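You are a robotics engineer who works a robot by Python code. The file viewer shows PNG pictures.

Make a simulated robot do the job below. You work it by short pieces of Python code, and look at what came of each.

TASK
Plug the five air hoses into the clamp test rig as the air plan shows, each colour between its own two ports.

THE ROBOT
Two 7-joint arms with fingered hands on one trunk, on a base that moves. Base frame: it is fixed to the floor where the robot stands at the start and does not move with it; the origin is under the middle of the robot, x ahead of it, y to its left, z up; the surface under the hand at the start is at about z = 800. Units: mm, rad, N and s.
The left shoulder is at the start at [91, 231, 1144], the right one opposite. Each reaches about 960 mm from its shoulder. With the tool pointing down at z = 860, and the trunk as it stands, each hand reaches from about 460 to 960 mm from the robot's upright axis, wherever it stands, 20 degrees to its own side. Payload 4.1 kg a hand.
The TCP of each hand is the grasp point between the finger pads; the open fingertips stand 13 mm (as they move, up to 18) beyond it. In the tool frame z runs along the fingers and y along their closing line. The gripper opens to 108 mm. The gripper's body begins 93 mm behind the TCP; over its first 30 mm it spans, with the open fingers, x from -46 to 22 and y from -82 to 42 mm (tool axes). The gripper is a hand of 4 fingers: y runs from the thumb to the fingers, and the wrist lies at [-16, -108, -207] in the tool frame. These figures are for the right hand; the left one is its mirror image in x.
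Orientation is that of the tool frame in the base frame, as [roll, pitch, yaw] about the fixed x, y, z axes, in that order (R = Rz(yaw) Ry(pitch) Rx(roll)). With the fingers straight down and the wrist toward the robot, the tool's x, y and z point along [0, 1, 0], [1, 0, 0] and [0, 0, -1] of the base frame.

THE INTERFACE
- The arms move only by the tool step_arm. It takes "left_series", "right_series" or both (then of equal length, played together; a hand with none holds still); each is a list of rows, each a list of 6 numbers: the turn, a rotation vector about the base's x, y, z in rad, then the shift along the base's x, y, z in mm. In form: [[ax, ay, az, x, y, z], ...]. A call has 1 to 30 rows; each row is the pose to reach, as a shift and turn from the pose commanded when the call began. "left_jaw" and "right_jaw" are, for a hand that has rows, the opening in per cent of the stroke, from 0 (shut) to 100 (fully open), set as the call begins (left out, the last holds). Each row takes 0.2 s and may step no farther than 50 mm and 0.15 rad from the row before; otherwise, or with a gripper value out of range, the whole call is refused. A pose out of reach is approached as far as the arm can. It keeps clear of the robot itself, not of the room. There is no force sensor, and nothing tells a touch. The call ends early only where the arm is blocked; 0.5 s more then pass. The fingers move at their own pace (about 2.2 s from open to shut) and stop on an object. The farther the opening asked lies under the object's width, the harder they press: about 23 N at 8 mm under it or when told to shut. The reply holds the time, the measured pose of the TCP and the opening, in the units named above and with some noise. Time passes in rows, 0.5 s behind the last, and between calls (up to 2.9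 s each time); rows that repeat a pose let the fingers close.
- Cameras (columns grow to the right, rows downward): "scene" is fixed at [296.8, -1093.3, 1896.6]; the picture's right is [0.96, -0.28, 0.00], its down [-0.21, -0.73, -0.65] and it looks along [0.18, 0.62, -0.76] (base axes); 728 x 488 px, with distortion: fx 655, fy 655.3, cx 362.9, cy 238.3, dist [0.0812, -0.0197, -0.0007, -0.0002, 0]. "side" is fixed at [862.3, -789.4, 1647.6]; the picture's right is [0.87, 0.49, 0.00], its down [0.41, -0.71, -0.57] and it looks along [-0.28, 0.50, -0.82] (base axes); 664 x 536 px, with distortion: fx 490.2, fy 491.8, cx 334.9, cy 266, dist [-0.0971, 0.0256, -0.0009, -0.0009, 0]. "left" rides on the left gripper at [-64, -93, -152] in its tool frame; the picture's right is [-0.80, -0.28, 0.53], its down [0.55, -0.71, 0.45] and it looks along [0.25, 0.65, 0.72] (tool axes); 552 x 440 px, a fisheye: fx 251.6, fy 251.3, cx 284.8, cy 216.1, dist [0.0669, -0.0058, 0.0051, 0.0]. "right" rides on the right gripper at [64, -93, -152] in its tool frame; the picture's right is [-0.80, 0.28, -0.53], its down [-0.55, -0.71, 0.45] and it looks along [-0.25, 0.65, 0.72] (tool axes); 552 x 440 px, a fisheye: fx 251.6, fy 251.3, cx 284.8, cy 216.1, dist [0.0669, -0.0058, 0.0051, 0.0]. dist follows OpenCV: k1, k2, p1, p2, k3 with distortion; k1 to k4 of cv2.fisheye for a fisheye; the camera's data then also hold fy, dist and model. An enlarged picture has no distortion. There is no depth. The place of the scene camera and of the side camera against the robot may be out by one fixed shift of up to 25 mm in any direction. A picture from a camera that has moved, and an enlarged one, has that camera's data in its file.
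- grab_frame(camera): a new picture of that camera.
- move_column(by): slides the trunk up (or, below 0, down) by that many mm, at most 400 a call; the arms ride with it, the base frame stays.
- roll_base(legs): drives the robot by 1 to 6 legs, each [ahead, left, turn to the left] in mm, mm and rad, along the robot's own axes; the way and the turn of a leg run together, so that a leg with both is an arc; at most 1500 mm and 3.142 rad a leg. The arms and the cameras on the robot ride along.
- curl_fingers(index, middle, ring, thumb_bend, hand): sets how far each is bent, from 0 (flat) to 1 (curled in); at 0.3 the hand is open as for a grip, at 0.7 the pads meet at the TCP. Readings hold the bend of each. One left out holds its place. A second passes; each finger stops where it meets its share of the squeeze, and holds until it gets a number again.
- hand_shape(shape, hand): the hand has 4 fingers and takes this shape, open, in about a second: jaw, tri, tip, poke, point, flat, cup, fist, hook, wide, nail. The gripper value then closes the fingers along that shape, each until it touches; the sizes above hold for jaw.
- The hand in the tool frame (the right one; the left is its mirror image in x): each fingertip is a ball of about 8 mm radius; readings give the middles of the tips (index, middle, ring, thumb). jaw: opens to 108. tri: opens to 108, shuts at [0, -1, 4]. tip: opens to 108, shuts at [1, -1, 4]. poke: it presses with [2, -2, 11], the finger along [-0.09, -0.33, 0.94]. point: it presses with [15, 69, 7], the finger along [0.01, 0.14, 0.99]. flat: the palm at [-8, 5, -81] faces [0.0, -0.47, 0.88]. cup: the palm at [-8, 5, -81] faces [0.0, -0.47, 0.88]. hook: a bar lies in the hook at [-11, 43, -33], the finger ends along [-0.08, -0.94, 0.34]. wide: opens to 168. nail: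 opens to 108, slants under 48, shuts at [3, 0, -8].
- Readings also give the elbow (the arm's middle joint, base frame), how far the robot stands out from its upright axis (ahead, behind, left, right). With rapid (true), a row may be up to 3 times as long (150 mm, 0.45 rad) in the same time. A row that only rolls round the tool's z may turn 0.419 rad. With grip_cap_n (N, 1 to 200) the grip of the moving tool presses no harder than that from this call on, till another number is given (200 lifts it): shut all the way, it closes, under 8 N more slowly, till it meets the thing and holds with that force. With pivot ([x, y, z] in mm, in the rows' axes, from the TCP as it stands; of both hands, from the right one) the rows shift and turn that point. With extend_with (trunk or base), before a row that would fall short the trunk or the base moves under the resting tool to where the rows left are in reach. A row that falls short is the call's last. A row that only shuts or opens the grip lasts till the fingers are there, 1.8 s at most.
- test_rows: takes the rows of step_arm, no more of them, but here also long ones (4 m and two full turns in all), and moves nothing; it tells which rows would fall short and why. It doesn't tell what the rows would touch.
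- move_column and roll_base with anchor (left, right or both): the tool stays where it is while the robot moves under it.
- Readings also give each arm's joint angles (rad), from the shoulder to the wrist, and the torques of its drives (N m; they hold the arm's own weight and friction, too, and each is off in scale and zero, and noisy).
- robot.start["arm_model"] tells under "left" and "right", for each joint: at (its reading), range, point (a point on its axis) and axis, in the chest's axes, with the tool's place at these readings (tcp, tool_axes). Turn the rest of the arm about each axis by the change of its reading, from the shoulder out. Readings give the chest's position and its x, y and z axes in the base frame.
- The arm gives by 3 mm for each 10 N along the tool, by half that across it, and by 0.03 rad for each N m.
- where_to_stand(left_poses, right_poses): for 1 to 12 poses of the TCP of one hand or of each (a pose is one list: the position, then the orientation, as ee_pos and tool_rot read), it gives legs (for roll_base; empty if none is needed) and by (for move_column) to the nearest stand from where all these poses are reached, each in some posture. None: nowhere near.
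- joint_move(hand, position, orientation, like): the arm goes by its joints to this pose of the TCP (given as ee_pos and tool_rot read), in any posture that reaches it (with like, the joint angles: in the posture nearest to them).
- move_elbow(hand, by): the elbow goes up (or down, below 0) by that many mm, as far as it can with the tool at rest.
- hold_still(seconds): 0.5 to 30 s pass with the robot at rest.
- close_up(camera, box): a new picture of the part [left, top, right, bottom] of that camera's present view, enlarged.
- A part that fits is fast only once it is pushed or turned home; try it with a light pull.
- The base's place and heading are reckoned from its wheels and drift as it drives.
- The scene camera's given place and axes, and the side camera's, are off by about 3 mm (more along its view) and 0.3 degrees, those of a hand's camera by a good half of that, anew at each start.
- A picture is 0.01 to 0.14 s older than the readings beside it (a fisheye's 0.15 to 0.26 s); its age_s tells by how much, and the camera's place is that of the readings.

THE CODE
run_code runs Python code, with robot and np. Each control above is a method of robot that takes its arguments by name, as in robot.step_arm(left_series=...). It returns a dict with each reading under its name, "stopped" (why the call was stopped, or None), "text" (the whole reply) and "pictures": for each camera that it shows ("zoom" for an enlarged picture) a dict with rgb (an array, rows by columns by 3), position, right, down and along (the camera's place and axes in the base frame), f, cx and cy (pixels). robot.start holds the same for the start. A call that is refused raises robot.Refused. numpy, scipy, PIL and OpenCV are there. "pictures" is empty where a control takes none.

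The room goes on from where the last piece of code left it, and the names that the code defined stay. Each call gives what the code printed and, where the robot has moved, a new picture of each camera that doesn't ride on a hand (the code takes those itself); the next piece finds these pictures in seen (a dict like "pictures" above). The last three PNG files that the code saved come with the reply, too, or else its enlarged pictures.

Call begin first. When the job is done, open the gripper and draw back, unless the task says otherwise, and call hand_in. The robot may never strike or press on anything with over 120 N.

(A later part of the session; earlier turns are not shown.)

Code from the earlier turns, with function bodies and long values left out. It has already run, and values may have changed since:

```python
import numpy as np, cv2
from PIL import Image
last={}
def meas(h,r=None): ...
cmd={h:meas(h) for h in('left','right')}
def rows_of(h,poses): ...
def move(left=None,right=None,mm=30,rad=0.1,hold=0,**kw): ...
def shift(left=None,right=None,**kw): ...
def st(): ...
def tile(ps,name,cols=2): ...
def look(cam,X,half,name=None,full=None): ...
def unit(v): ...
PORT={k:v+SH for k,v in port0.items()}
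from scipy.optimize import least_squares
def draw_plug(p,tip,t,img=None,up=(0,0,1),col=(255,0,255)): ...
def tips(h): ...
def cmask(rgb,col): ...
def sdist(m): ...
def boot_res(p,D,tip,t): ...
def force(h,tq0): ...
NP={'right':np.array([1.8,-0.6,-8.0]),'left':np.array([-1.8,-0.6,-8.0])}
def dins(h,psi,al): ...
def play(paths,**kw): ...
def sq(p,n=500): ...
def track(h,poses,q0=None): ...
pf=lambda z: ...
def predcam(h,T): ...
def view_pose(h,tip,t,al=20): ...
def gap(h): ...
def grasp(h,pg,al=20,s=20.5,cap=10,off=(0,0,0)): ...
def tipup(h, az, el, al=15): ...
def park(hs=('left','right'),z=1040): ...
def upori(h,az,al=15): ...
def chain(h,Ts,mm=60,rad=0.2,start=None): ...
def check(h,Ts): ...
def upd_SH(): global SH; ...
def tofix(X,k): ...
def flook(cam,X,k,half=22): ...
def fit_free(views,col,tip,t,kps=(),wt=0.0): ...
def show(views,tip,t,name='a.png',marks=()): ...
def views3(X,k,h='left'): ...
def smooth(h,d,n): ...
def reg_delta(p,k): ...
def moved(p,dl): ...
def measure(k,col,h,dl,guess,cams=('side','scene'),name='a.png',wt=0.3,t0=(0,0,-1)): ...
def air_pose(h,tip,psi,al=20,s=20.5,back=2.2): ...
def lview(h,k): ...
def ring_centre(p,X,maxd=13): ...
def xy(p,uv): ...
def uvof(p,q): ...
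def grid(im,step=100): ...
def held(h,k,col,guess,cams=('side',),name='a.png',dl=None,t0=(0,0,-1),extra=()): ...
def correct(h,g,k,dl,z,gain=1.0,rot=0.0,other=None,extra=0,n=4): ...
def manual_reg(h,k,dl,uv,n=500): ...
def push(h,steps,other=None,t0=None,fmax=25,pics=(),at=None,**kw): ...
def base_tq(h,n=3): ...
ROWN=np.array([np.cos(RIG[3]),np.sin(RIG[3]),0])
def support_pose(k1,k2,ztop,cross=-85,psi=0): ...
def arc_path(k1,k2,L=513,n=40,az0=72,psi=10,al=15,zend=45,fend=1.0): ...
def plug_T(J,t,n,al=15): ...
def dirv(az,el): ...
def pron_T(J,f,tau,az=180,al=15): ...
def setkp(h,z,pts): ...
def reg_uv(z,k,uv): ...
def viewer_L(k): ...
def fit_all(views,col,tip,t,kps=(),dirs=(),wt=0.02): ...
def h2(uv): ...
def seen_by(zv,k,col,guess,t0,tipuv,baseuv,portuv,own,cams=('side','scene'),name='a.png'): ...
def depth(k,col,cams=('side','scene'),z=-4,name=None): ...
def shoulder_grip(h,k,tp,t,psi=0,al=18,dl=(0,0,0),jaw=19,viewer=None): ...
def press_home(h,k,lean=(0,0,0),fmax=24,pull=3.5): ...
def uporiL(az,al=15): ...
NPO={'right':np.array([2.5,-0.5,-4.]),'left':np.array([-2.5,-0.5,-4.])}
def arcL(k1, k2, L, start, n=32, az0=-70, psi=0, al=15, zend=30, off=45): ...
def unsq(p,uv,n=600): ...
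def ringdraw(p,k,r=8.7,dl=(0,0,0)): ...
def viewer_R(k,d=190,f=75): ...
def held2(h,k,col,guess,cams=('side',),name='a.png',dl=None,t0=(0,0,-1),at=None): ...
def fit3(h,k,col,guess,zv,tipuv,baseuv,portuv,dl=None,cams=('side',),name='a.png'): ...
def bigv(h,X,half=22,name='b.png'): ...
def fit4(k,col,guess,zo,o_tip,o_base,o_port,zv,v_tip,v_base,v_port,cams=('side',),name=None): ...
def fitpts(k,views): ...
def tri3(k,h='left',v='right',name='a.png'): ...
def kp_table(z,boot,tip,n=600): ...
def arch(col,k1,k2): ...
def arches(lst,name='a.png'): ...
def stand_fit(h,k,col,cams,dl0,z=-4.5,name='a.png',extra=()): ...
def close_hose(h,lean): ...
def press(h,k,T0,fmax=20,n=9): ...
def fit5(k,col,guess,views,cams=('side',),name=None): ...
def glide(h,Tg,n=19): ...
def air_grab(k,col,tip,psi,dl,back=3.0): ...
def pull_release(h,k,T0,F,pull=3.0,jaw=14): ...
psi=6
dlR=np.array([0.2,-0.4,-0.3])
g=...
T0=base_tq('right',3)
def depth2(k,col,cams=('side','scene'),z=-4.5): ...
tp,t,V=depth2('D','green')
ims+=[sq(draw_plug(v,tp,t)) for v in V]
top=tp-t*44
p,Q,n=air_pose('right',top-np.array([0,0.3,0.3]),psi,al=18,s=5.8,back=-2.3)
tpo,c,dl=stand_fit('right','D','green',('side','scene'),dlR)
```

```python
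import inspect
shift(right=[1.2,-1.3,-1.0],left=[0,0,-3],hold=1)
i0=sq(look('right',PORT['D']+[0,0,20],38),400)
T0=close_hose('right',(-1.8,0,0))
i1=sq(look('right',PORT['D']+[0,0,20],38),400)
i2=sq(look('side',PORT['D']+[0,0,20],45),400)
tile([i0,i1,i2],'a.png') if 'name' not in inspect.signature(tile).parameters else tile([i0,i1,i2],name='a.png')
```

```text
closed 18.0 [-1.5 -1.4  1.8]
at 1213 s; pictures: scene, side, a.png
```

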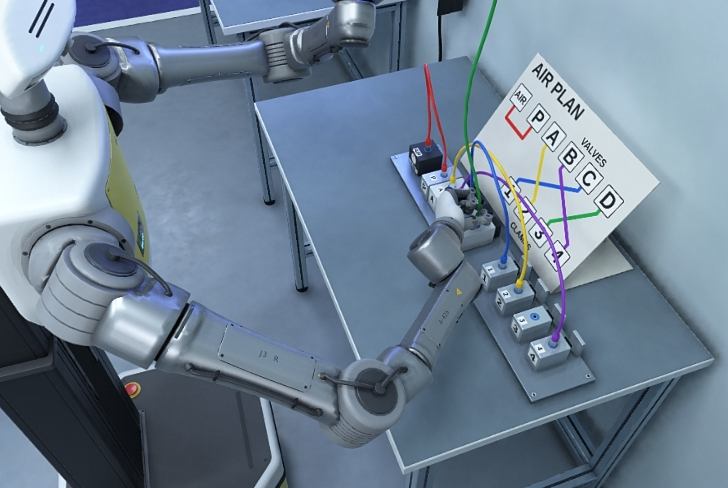

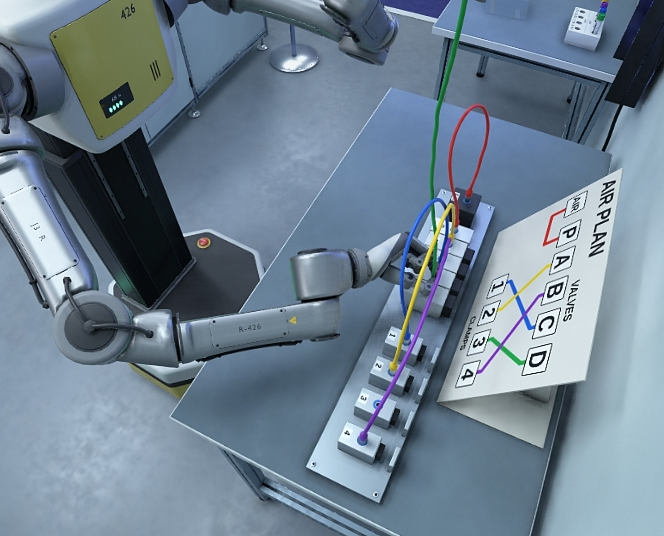

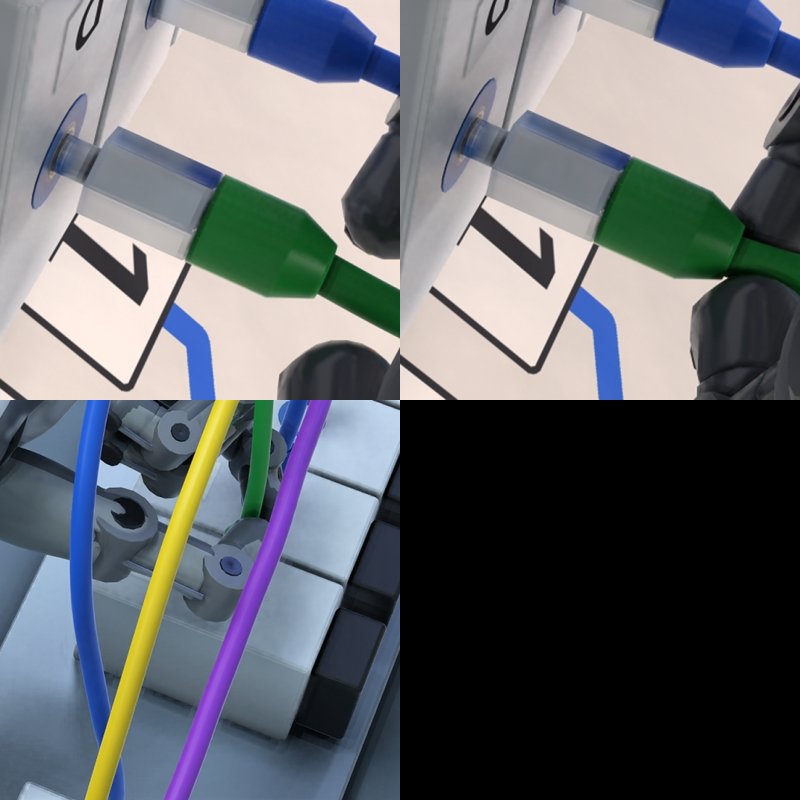

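```python
ims,F=press('right','D',T0)
tile(ims,'a.png') if 'name' not in inspect.signature(tile).parameters else tile(ims,name='a.png')
```

```text
0 [-2.8 -1.6  4.7] 18.0
1 [-2.7 -1.9  7.7] 18.2
2 [-1.4 -0.3 10.8] 18.2
3 [-1.2 -0.8 12. ] 18.2
4 [-0.5  0.1 10.1] 18.2
5 [-2.2 -1.4 13.9] 18.2
6 [-1.2 -1.2 15. ] 18.2
7 [-0.1 -0.5 18.3] 18.2
8 [-2.3 -1.7 23.8] 18.2
at 1220 s; pictures: scene, side, a.png
```

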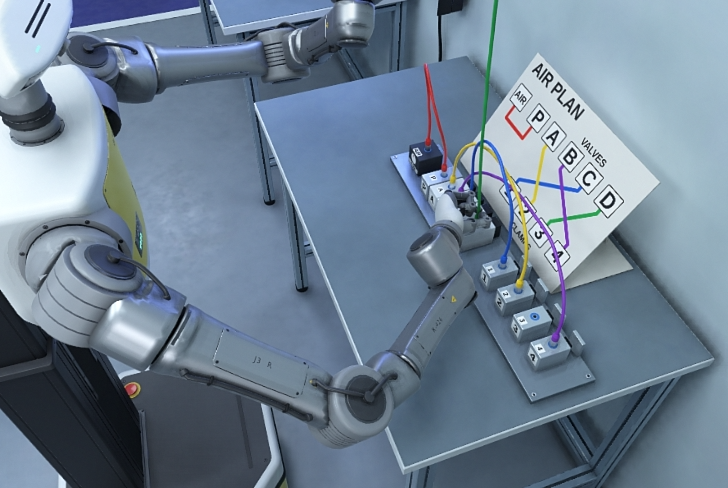

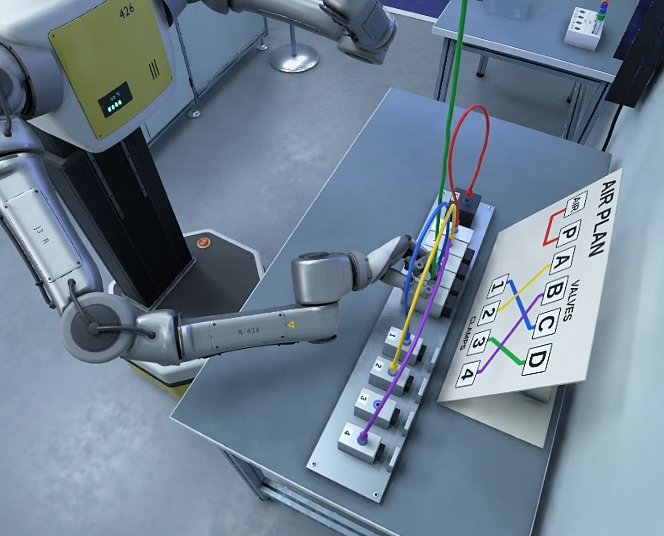

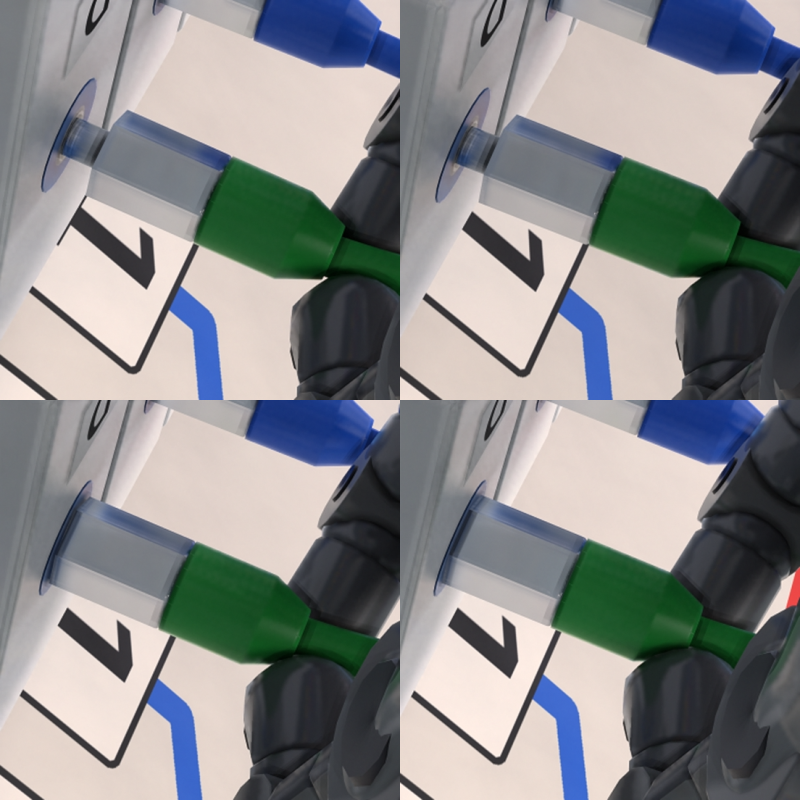

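```python
shift(left=[0,0,-4])
ims=pull_release('right','D',T0,force('right',T0))
print(gap('left'))
shift(right=-n*55,mm=8)
ims.append(sq(look('right',PORT['D']+[0,0,20],45),400))
ims.append(sq(look('left',meas('left')[0]+[0,0,8],40),400))
tile(ims,'a.png') if 'name' not in inspect.signature(tile).parameters else tile(ims,name='a.png')
```

```text
pull [7.3, 5.4, 4.1, 2.1, 1.1, -1.8]
again [ 1.4 -3.1 18. ]
21.9
at 1233 s; pictures: scene, side, a.png
```

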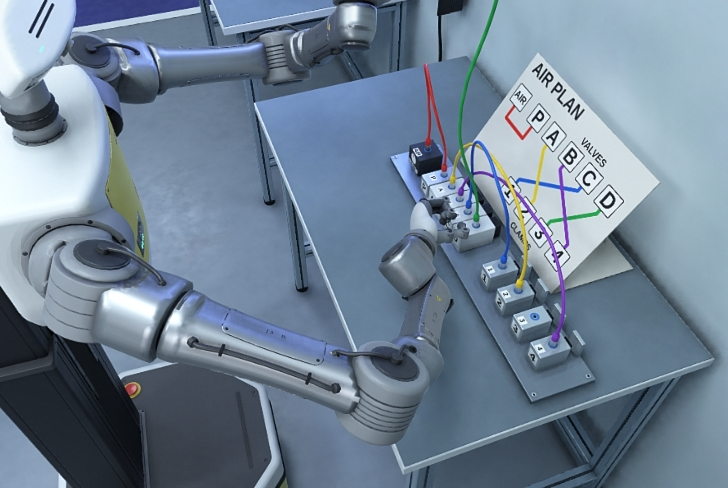

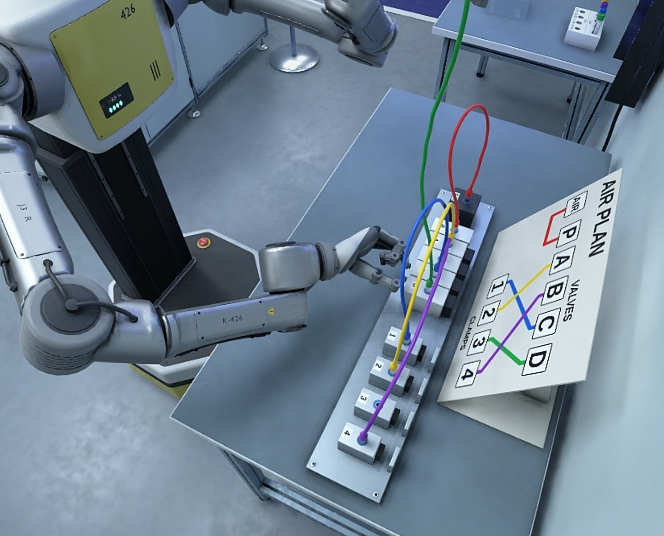

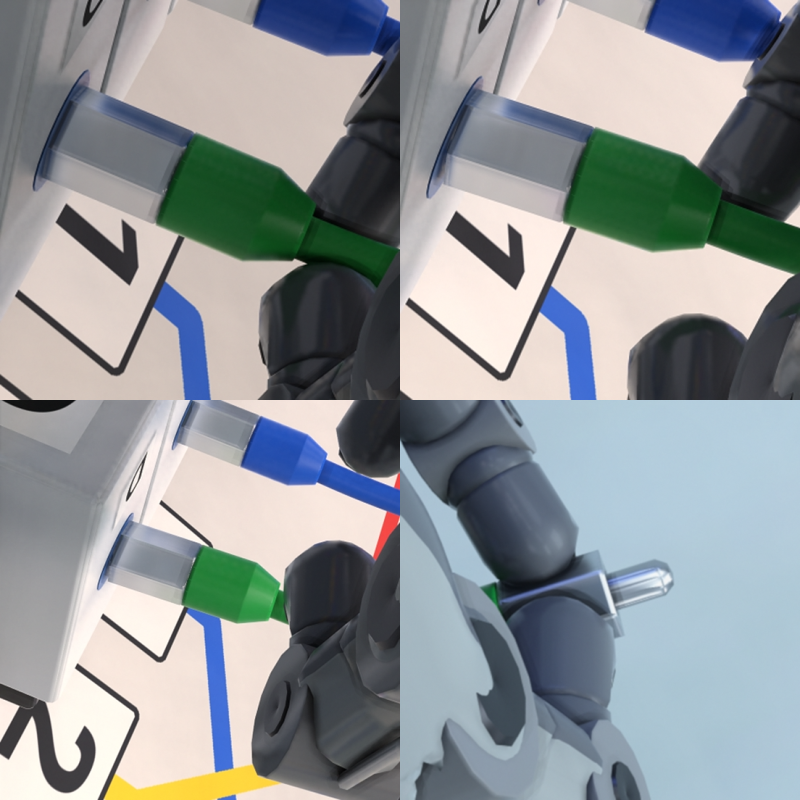

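```python
print(tips('left'), last['left_joints'] if 'left_joints' in last else [k for k in last])
P,Q=meas('left'); c=P+Q@tips('left')[[0,3]].mean(0)
z=bigv('left',c+[0,0,5],30)
print(NPO,NP)
Ts=[(np.array([660.,-340,930]),cmd['right'][1]),(np.array([640.,-420,960]),dins('right',5,20)),(np.array([630.,-770,1010]),dins('right',5,25))]
check('right',Ts)
AP=arcL('D','3',510,None,off=80,psi=0,al=17)
for T in AP[::3]+[AP[-1]]: print(T[0].round(0))
o=track('left',chain('left',AP,mm=25,rad=0.1))
for x in o[::4]: print(x[0],round(x[1],1),round(x[2],2))
```

```text
[[ -3.4  10.9  -7.6]
 [  8.9  -2.4 -60.8]
 [ 27.7  -5.6 -68.8]
 [ -1.9 -11.   -9.6]] ['stopped', 'text', 'clock', 'left_ee_pos', 'left_tool_rot', 'left_grip_width', 'left_shape', 'left_bend', 'left_fingertips', 'left_joint angles', 'left_joint torques', 'left_elbow', 'right_ee_pos', 'right_tool_rot', 'right_grip_width', 'right_shape', 'right_bend', 'right_fingertips', 'right_joint angles', 'right_joint torques', 'right_elbow', 'trunk travel left (down, up)', 'robot x, y, heading', 'stands out', 'chest position', 'chest axes', "left joints allow a turn about the tool's z of", "right joints allow a turn about the tool's z of", 'right hand out of reach, approached as far as the arm can']
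{'right': array([ 2.5, -0.5, -4. ]), 'left': array([-2.5, -0.5, -4. ])} {'right': array([ 1.8, -0.6, -8. ]), 'left': array([-1.8, -0.6, -8. ])}
[ 660. -340.  930.] [ 1.17  0.94 -1.71  1.83 -0.96 -0.46  0.98] 0.0 0.69
[ 640. -420.  960.] [ 1.12  1.18 -1.61  1.94 -1.08 -0.32  1.11] 0.0 0.57
[ 630. -770. 1010.] [ 1.69  1.64 -2.2   1.54 -2.7  -0.78  2.99] 0.0 0.01
5 every row is in reach
[ 692. -332. 1427.]
[ 697. -405. 1409.]
[ 702. -471. 1376.]
[ 705. -529. 1332.]
[ 709. -576. 1278.]
[ 711. -608. 1216.]
[ 712. -626. 1150.]
[ 712. -628. 1083.]
[ 712. -616. 1021.]
[ 710. -592.  965.]
[ 708. -557.  918.]
[ 708. -544.  904.]
[ 1.15  0.51 -0.54  1.93  0.18 -0.93  2.55] 0.0 0.46
[ 1.27  0.48 -0.66  1.93  0.14 -1.11  2.5 ] 0.0 0.51
[ 1.38  0.44 -0.78  1.85  0.14 -1.23  2.42] 0.0 0.58
[ 1.48  0.38 -0.9   1.77  0.12 -1.32  2.34] 0.0 0.66
[ 1.56  0.31 -1.02  1.67  0.11 -1.38  2.26] 0.0 0.63
[ 1.63  0.24 -1.13  1.56  0.1  -1.41  2.18] 0.0 0.6
[ 1.68  0.16 -1.25  1.45  0.09 -1.42  2.09] 0.0 0.57
[ 1.71  0.09 -1.37  1.35  0.07 -1.41  2.01] 0.0 0.49
[ 1.72  0.02 -1.49  1.26  0.06 -1.39  1.93] 0.0 0.42
[ 1.72 -0.04 -1.62  1.19  0.04 -1.35  1.84] 0.0 0.37
[ 1.71 -0.08 -1.74  1.14  0.02 -1.31  1.76] 0.0 0.33
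[ 1.7  -0.1  -1.86  1.11 -0.   -1.26  1.67] 0.0 0.3
[ 1.69 -0.1  -1.97  1.12 -0.03 -1.2   1.59] 0.0 0.3
[ 1.68 -0.09 -2.07  1.14 -0.05 -1.14  1.5 ] 0.0 0.31
[ 1.69 -0.06 -2.17  1.19 -0.08 -1.07  1.42] 0.0 0.34
[ 1.71 -0.04 -2.26  1.24 -0.1  -0.98  1.34] 0.0 0.31
at 1233 s; pictures: scene, side, b.png
```

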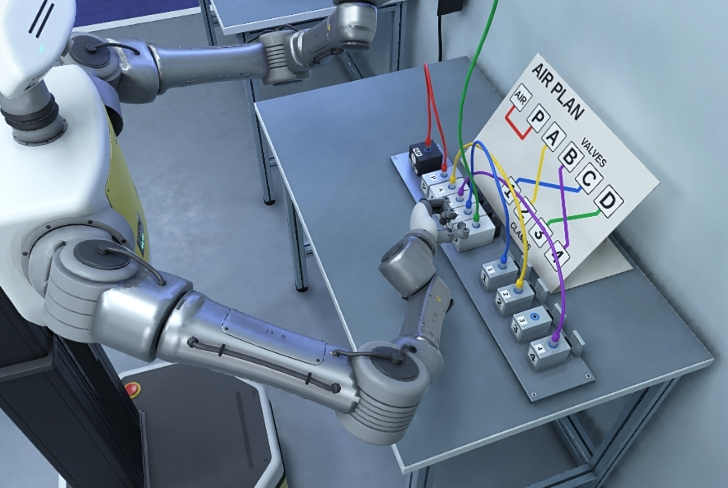

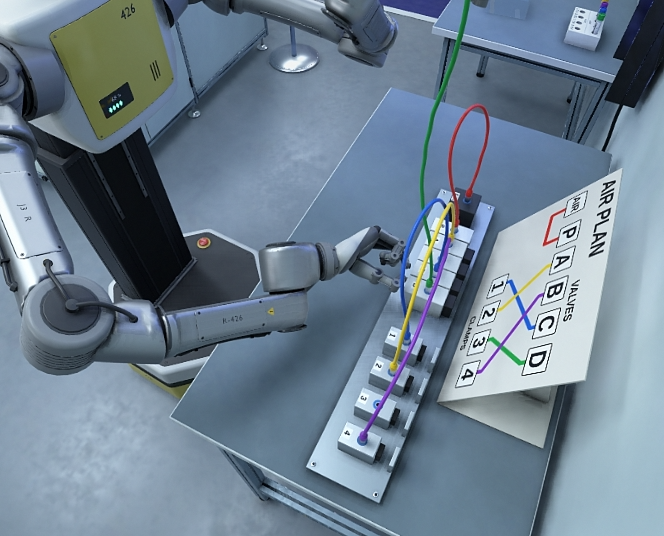

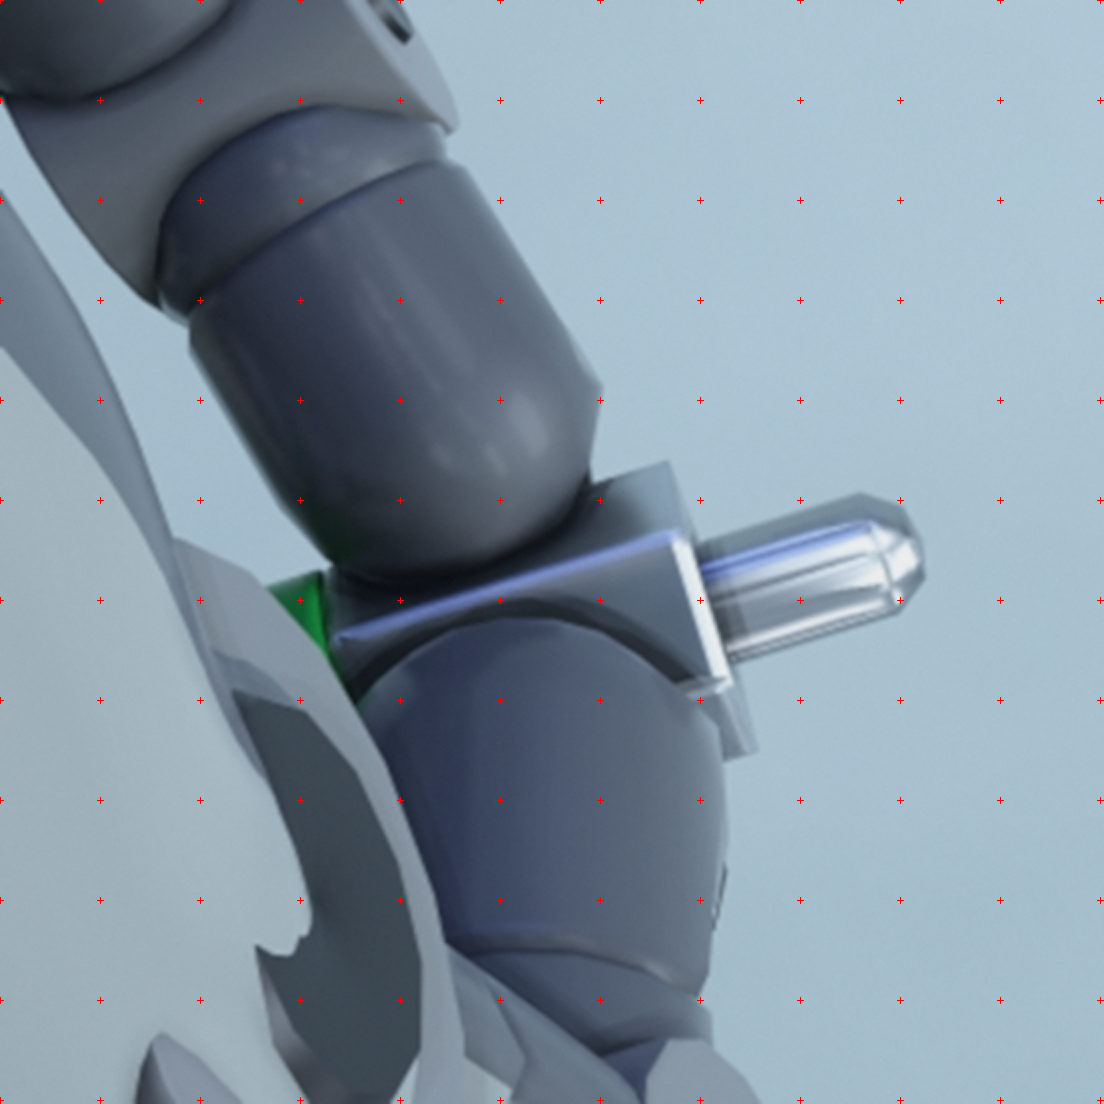

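```python
Ts=[(np.array([660.,-340,930]),cmd['right'][1]),(np.array([640.,-420,960]),dins('right',5,20)),(np.array([620.,-800,1000]),dins('right',-10,25))]
check('right',Ts)
r=play({'right':chain('right',Ts[:2],mm=25,rad=0.1)}); print(r['stopped'],meas('right')[0])
r=play({'right':chain('right',Ts[2:],mm=30,rad=0.1)}); print(r['stopped'],meas('right')[0],last['right_joint angles'],last['right_elbow'])
print(gap('left'), meas('left')[0]-cmd['left'][0], last['chest position'])
```

```text
[ 660. -340.  930.] [ 1.17  0.94 -1.71  1.83 -0.96 -0.46  0.98] 0.0 0.69
[ 640. -420.  960.] [ 1.12  1.18 -1.61  1.94 -1.08 -0.32  1.11] 0.0 0.57
[ 620. -800. 1000.] [ 1.52  1.75 -2.    1.68 -2.61 -0.5   2.94] 0.0 0.06
5 every row is in reach
None [ 639.8 -418.7  960.8]
None [ 618.9 -800.4  999.9] [1.606, 1.761, -2.079, 1.705, -2.616, -0.482, 2.941] [165.5, -896.2, 1320.8]
20.2 [ 3.24 -1.   -1.64] [11.7, -300.4, 1197.3]
at 1238 s; pictures: scene, side
```

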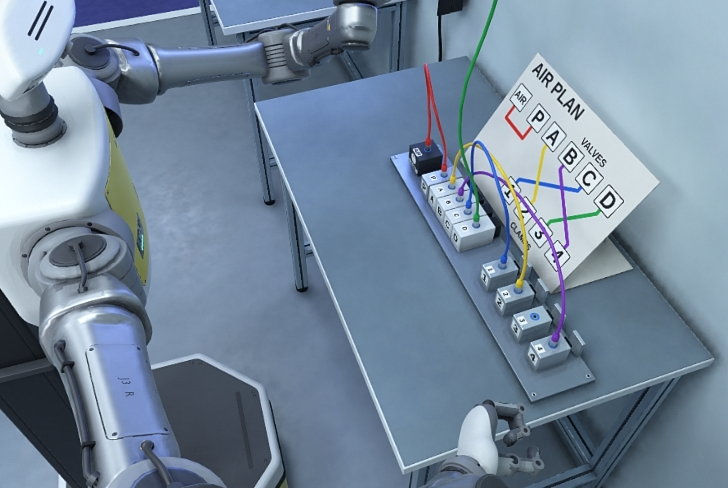

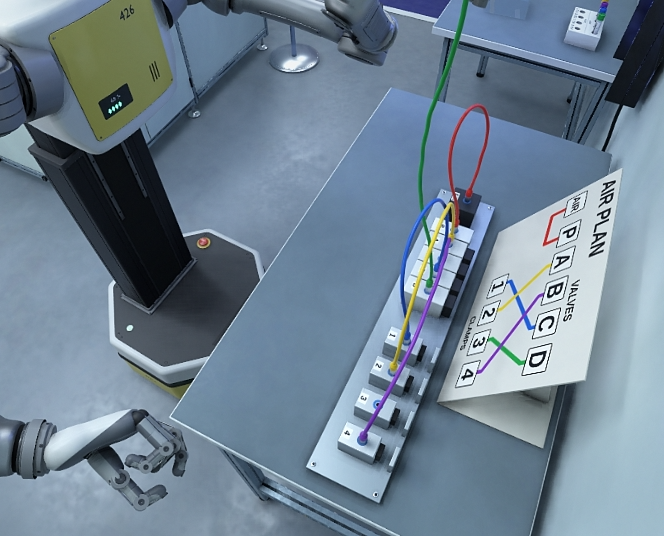

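```python
a=look('scene',np.array([740,-300,1010.]),190); b=look('side',np.array([740,-300,1010.]),190); c=look('right',np.array([740,-300,1010.]),230)
Image.fromarray(np.hstack([sq(a,650),sq(b,650),sq(c,650)])).save('b.png')
arches([('blue','C','1'),('yellow','A','2'),('purple','B','4')])
```

```text
at 1238 s; pictures: b.png, a.png
```

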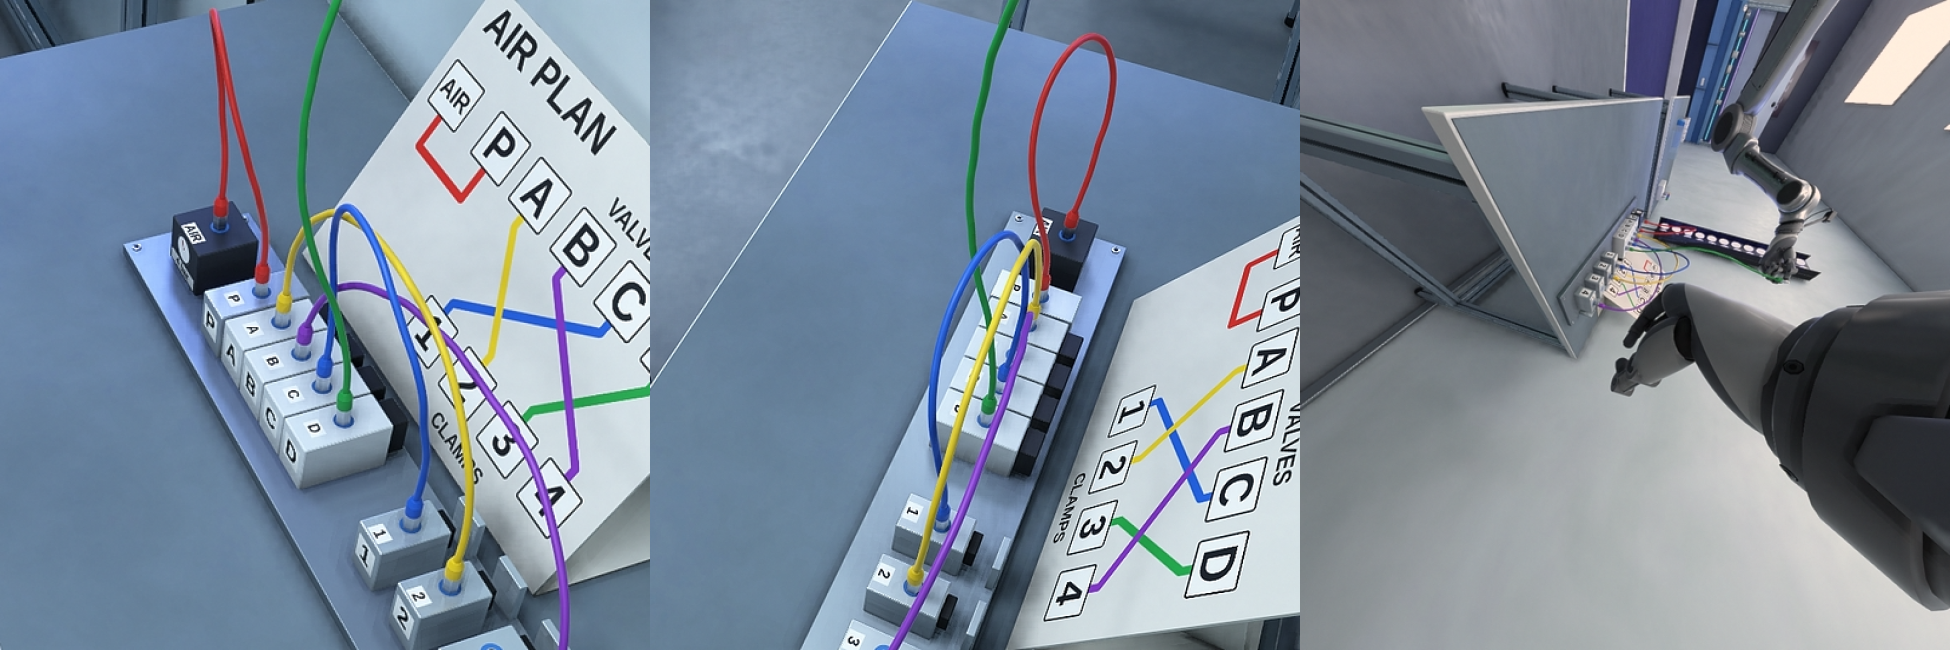

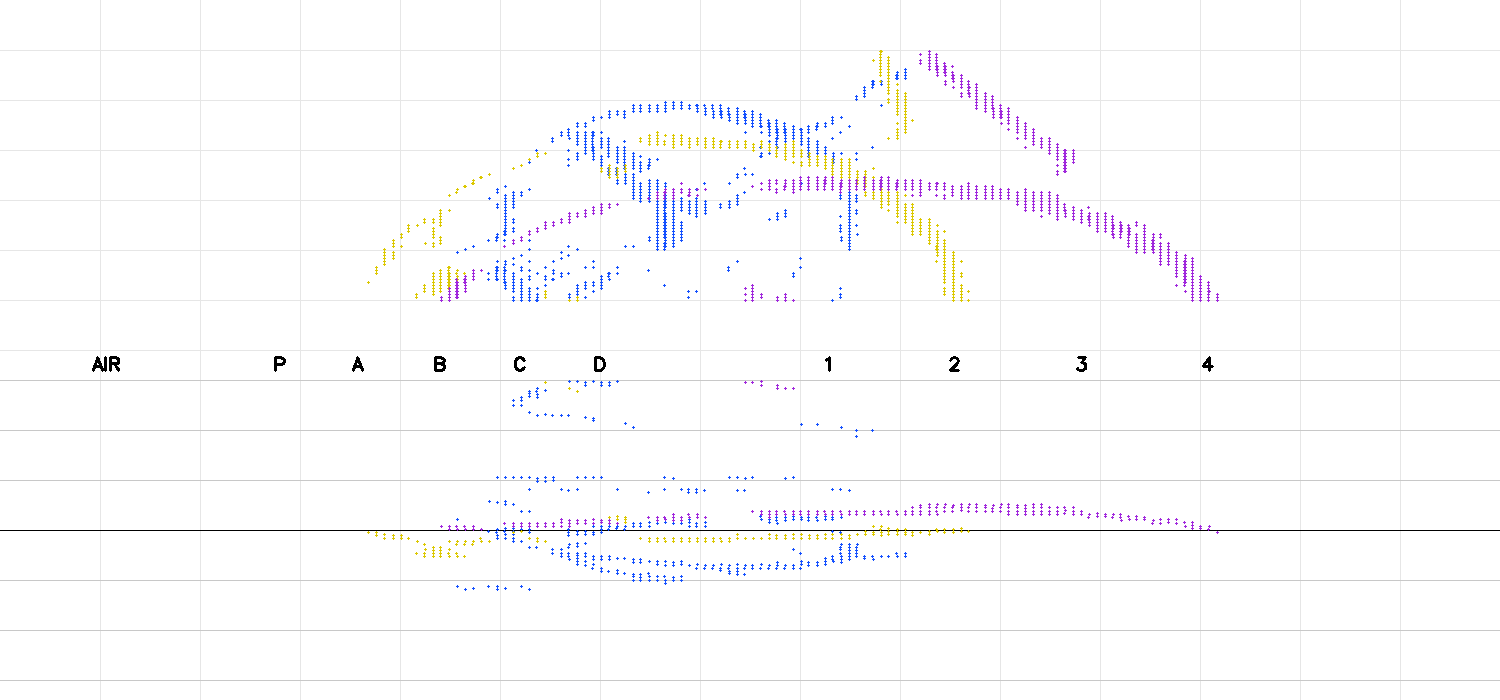

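```python
AP=arcL('D','3',500,None,off=80,psi=0,al=17)
P=chain('left',AP[::3]+[AP[-1]],mm=140,rad=0.4)
print(len(P),robot.test_rows(left_series=rows_of('left',P[:30]))['text'][:200].split('\n')[0])
print(AP[0][0]-cmd['left'][0], np.degrees(np.arccos((np.trace(AP[0][1].T@cmd['left'][1])-1)/2)))
shift(left=[0,0,-8],mm=4,grip_cap_n=12)
r=move(left=AP[0],mm=8,rad=0.05,grip_cap_n=12); print(r['stopped'],gap('left'))
r=play({'left':chain('left',AP[1:16],mm=25,rad=0.1)}); print(r['stopped'],gap('left'),meas('left')[0],last['left_joint angles'])
P_,Q_=meas('left'); c=P_+Q_@tips('left')[[0,3]].mean(0)
Image.fromarray(np.hstack([sq(look('left',c,40),500),sq(look('side',c,80),500)])).save('a.png')
```

```text
12 every row is in reach
[-30.52 -27.   -10.  ] 4.4120216736318785
None 20.2
None 21.0 [ 710.1 -604.6 1209.8] [1.696, 0.059, -1.454, 1.328, 0.035, -1.421, 1.943]
at 1248 s; pictures: scene, side, a.png
```

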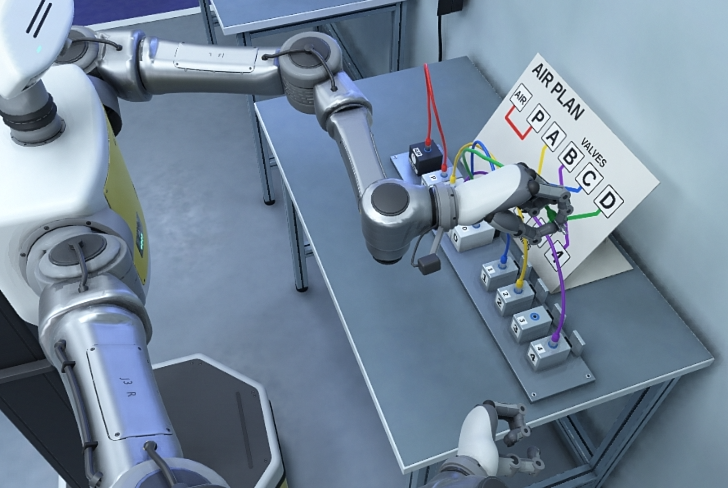

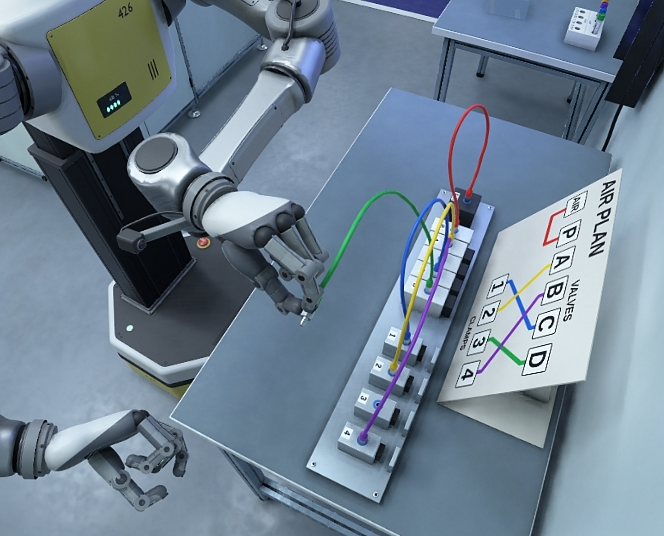

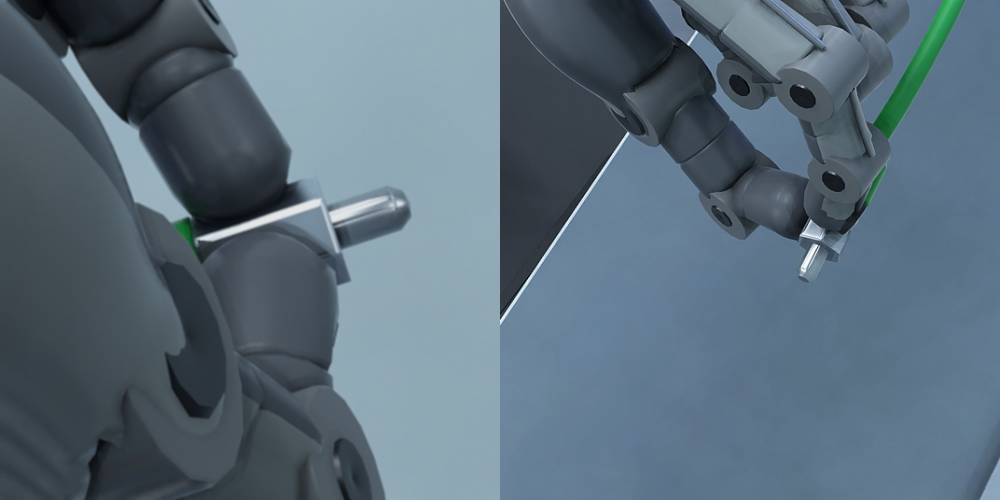

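```python
r=play({'left':chain('left',AP[16:],mm=25,rad=0.1)}); print(r['stopped'],gap('left'),meas('left')[0],last['left_joint angles'])
P_,Q_=meas('left'); c=P_+Q_@tips('left')[[0,3]].mean(0)
Image.fromarray(np.hstack([sq(look('left',c,45),600),sq(look('side',c+[30,0,0],110),600),sq(look('scene',c+[30,0,0],110),600)])).save('a.png')
```

```text
None 20.7 [ 708.3 -543.4  904.2] [1.531, 0.096, -2.035, 1.293, -0.22, -0.901, 0.965]
at 1256 s; pictures: scene, side, a.png
```

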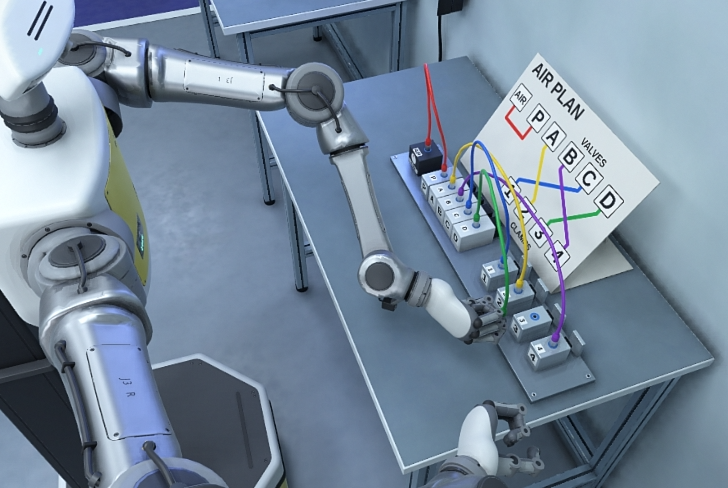

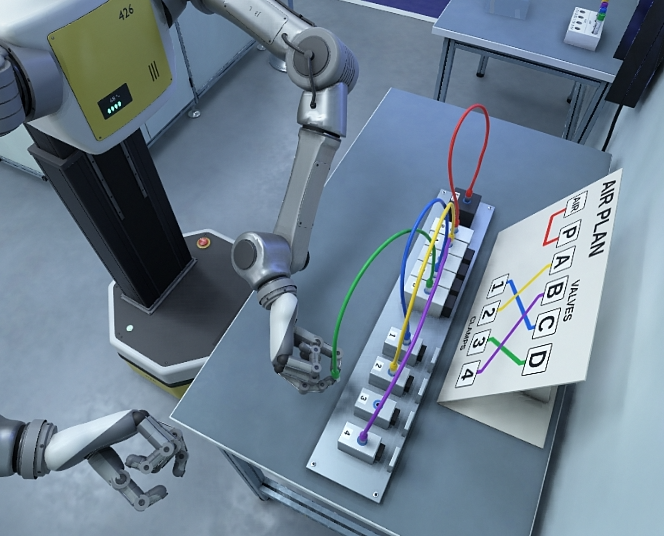

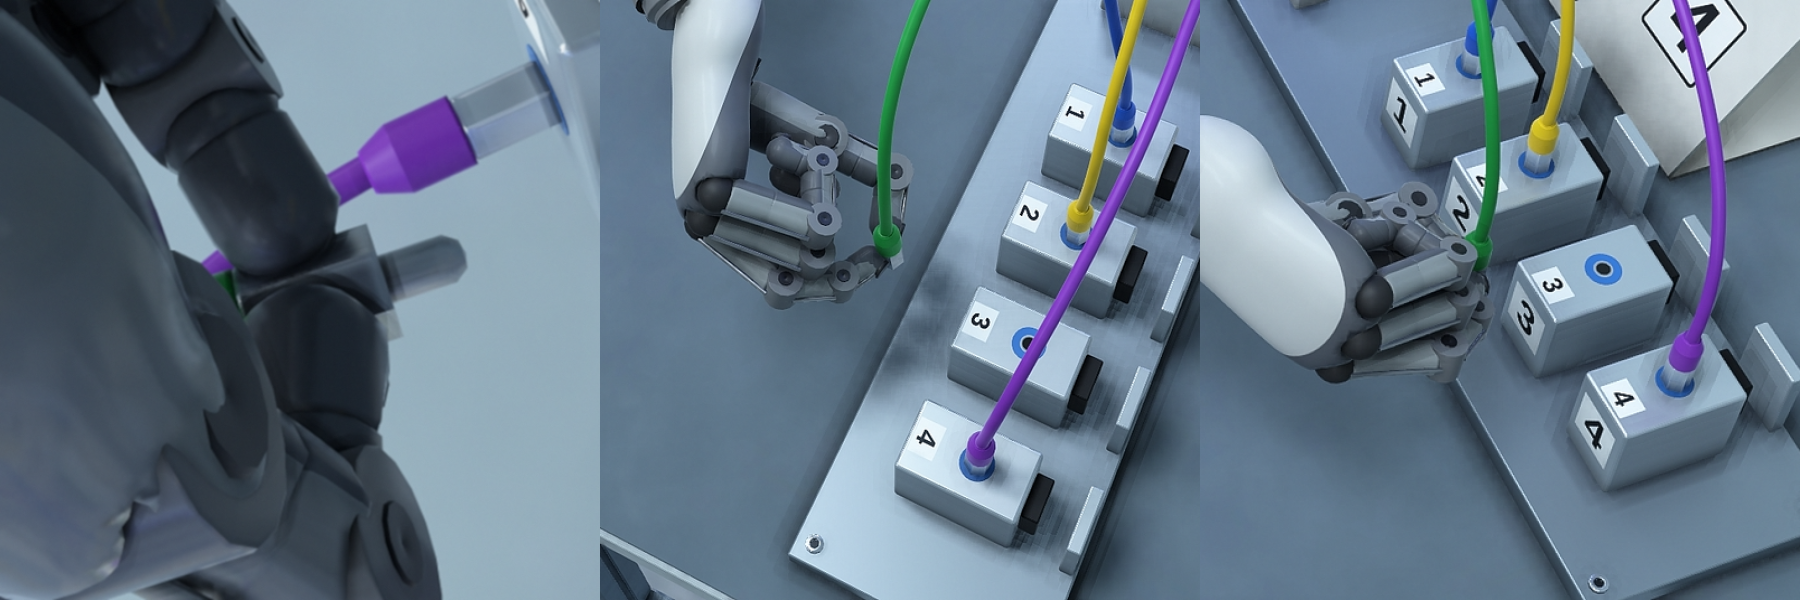

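```python
r=shift(left=ROWN*79+[0,0,3],mm=12); print(r['stopped'],gap('left'))
V=viewer_R('3',d=200,f=85); check('right',[V])
r=play({'right':chain('right',[V],mm=20,rad=0.08)}); print(r['stopped'],meas('right')[0],last['right_joint angles'])
P_,Q_=meas('left'); c=P_+Q_@tips('left')[[0,3]].mean(0); print(c-PORT['3'])
zR=bigv('right',PORT['3']+[0,0,25],40,'c.png')
zL=bigv('left',PORT['3']+[0,0,22],36,'b.png')
```

```text
None 20.7
[ 710. -743.  935.] [ 1.29  1.36 -1.94  1.24 -2.41 -0.89  2.63] 0.0 0.37
2 every row is in reach
None [ 709.2 -741.2  935.1] [1.29, 1.37, -1.92, 1.26, -2.431, -0.867, 2.635]
[-3.17 -1.03 43.59]
at 1260 s; pictures: scene, side, c.png, b.png
```

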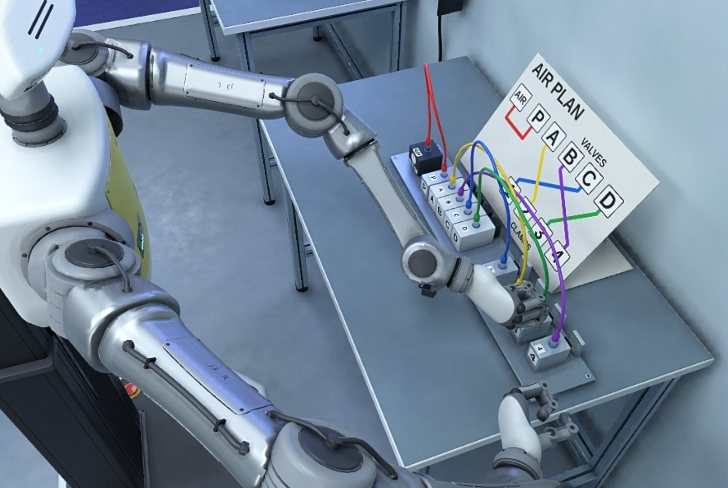

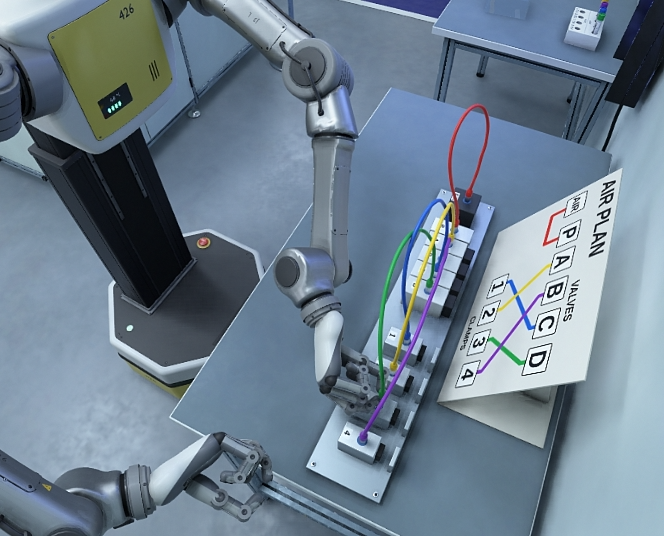

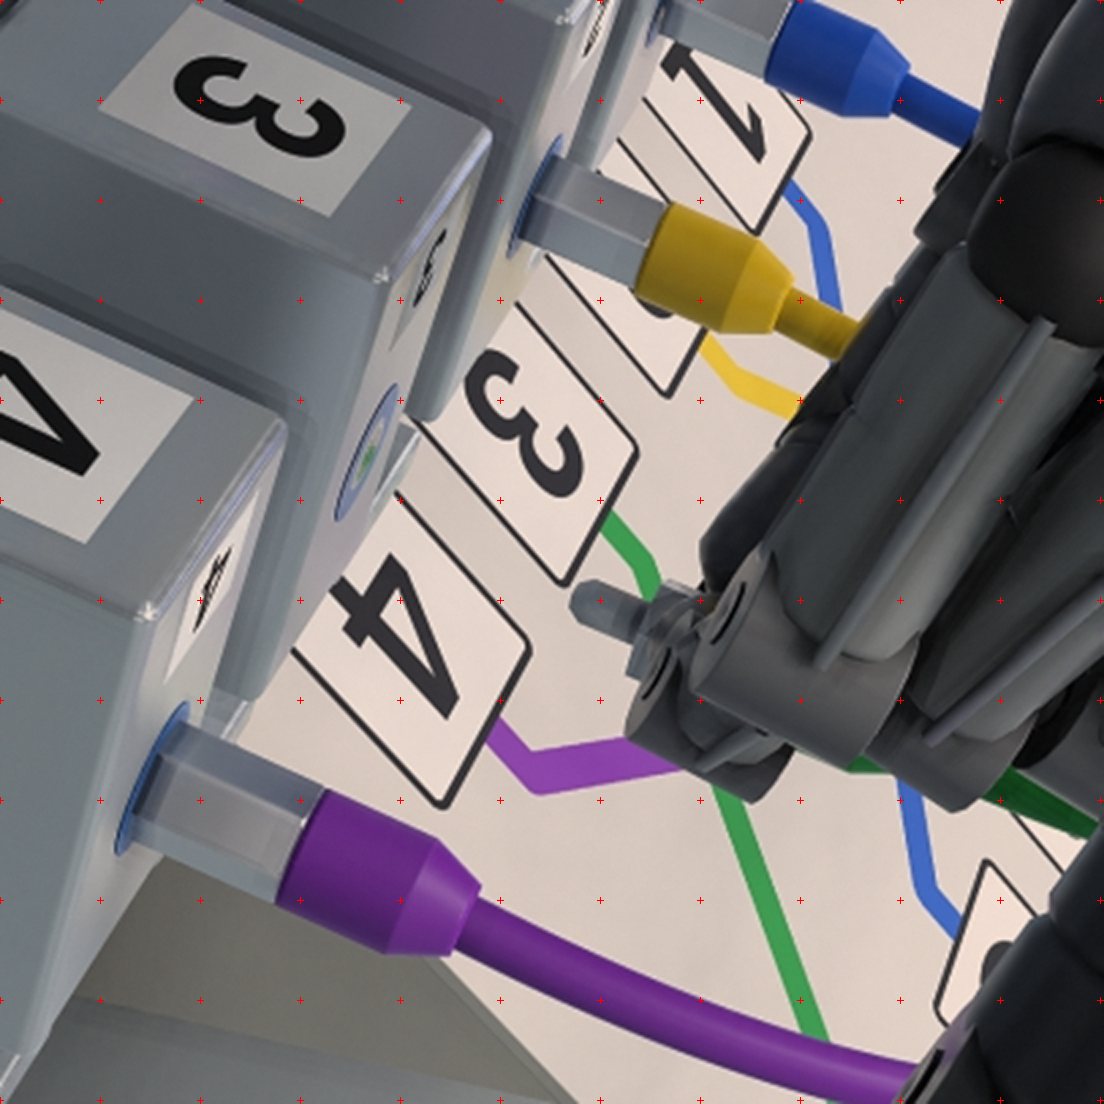

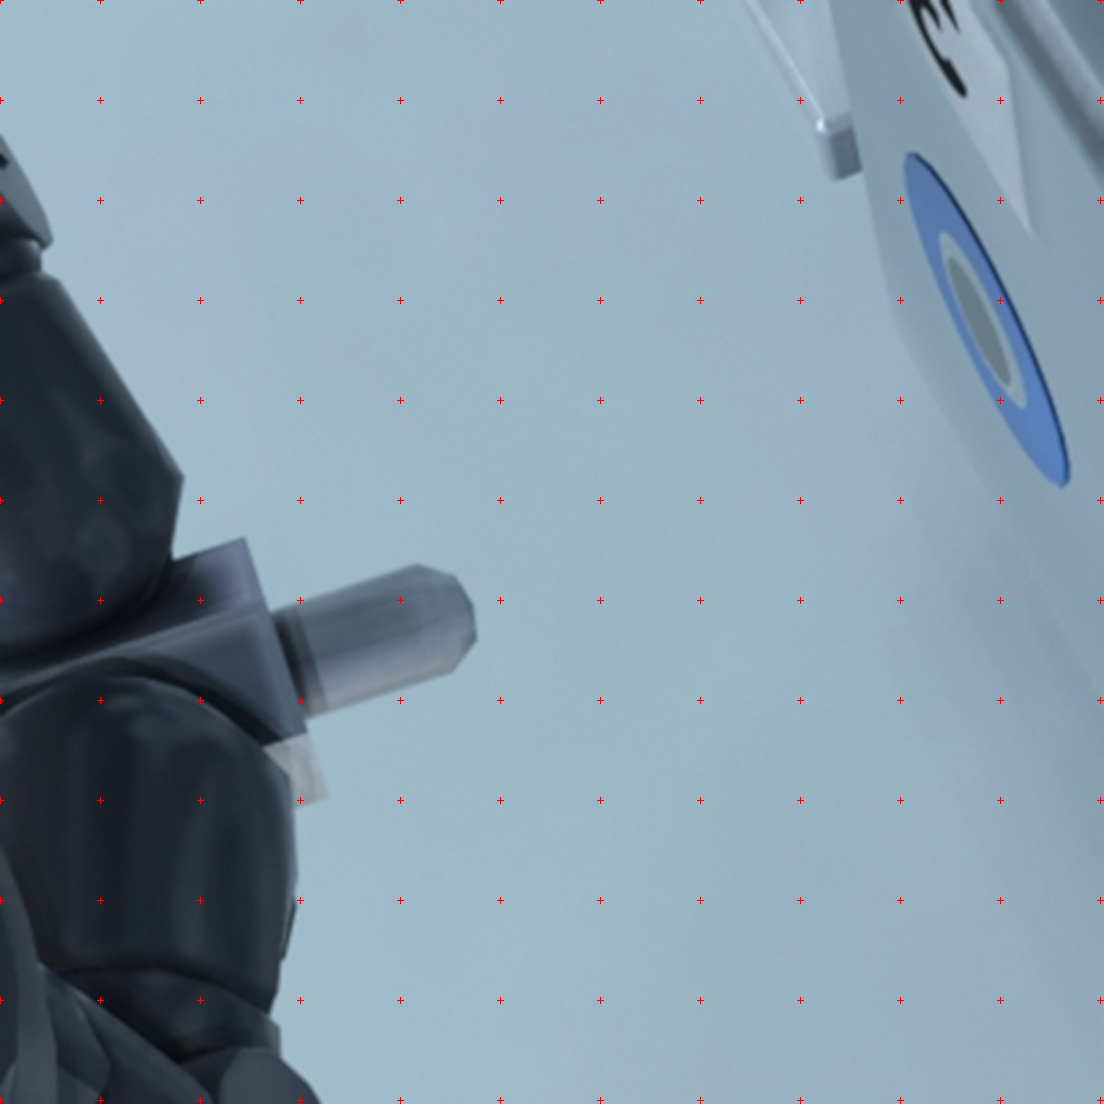

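```python
vw=[(zL,(981,321),[((471,606),0.3),((288,664),10)]),(zR,(367,453),[((572,597),0.3),((645,622),10)])]
tp,t=fitpts('3',vw)
g,dl=fit5('3','green',tp,vw,cams=('side',),name='a.png')
```

```text
tip [ 6.54  0.36 27.21] tilt [8.8  2.19] rms 0.23 top [-0.21 -1.32 70.66]
reg [array([0.76, 0.9 , 1.79]), array([ 1.65, -1.01,  0.63])] offset [ 6.38  0.25 27.47] tilt [7.78 0.24] res 0.79
at 1260 s; pictures: a.png
```

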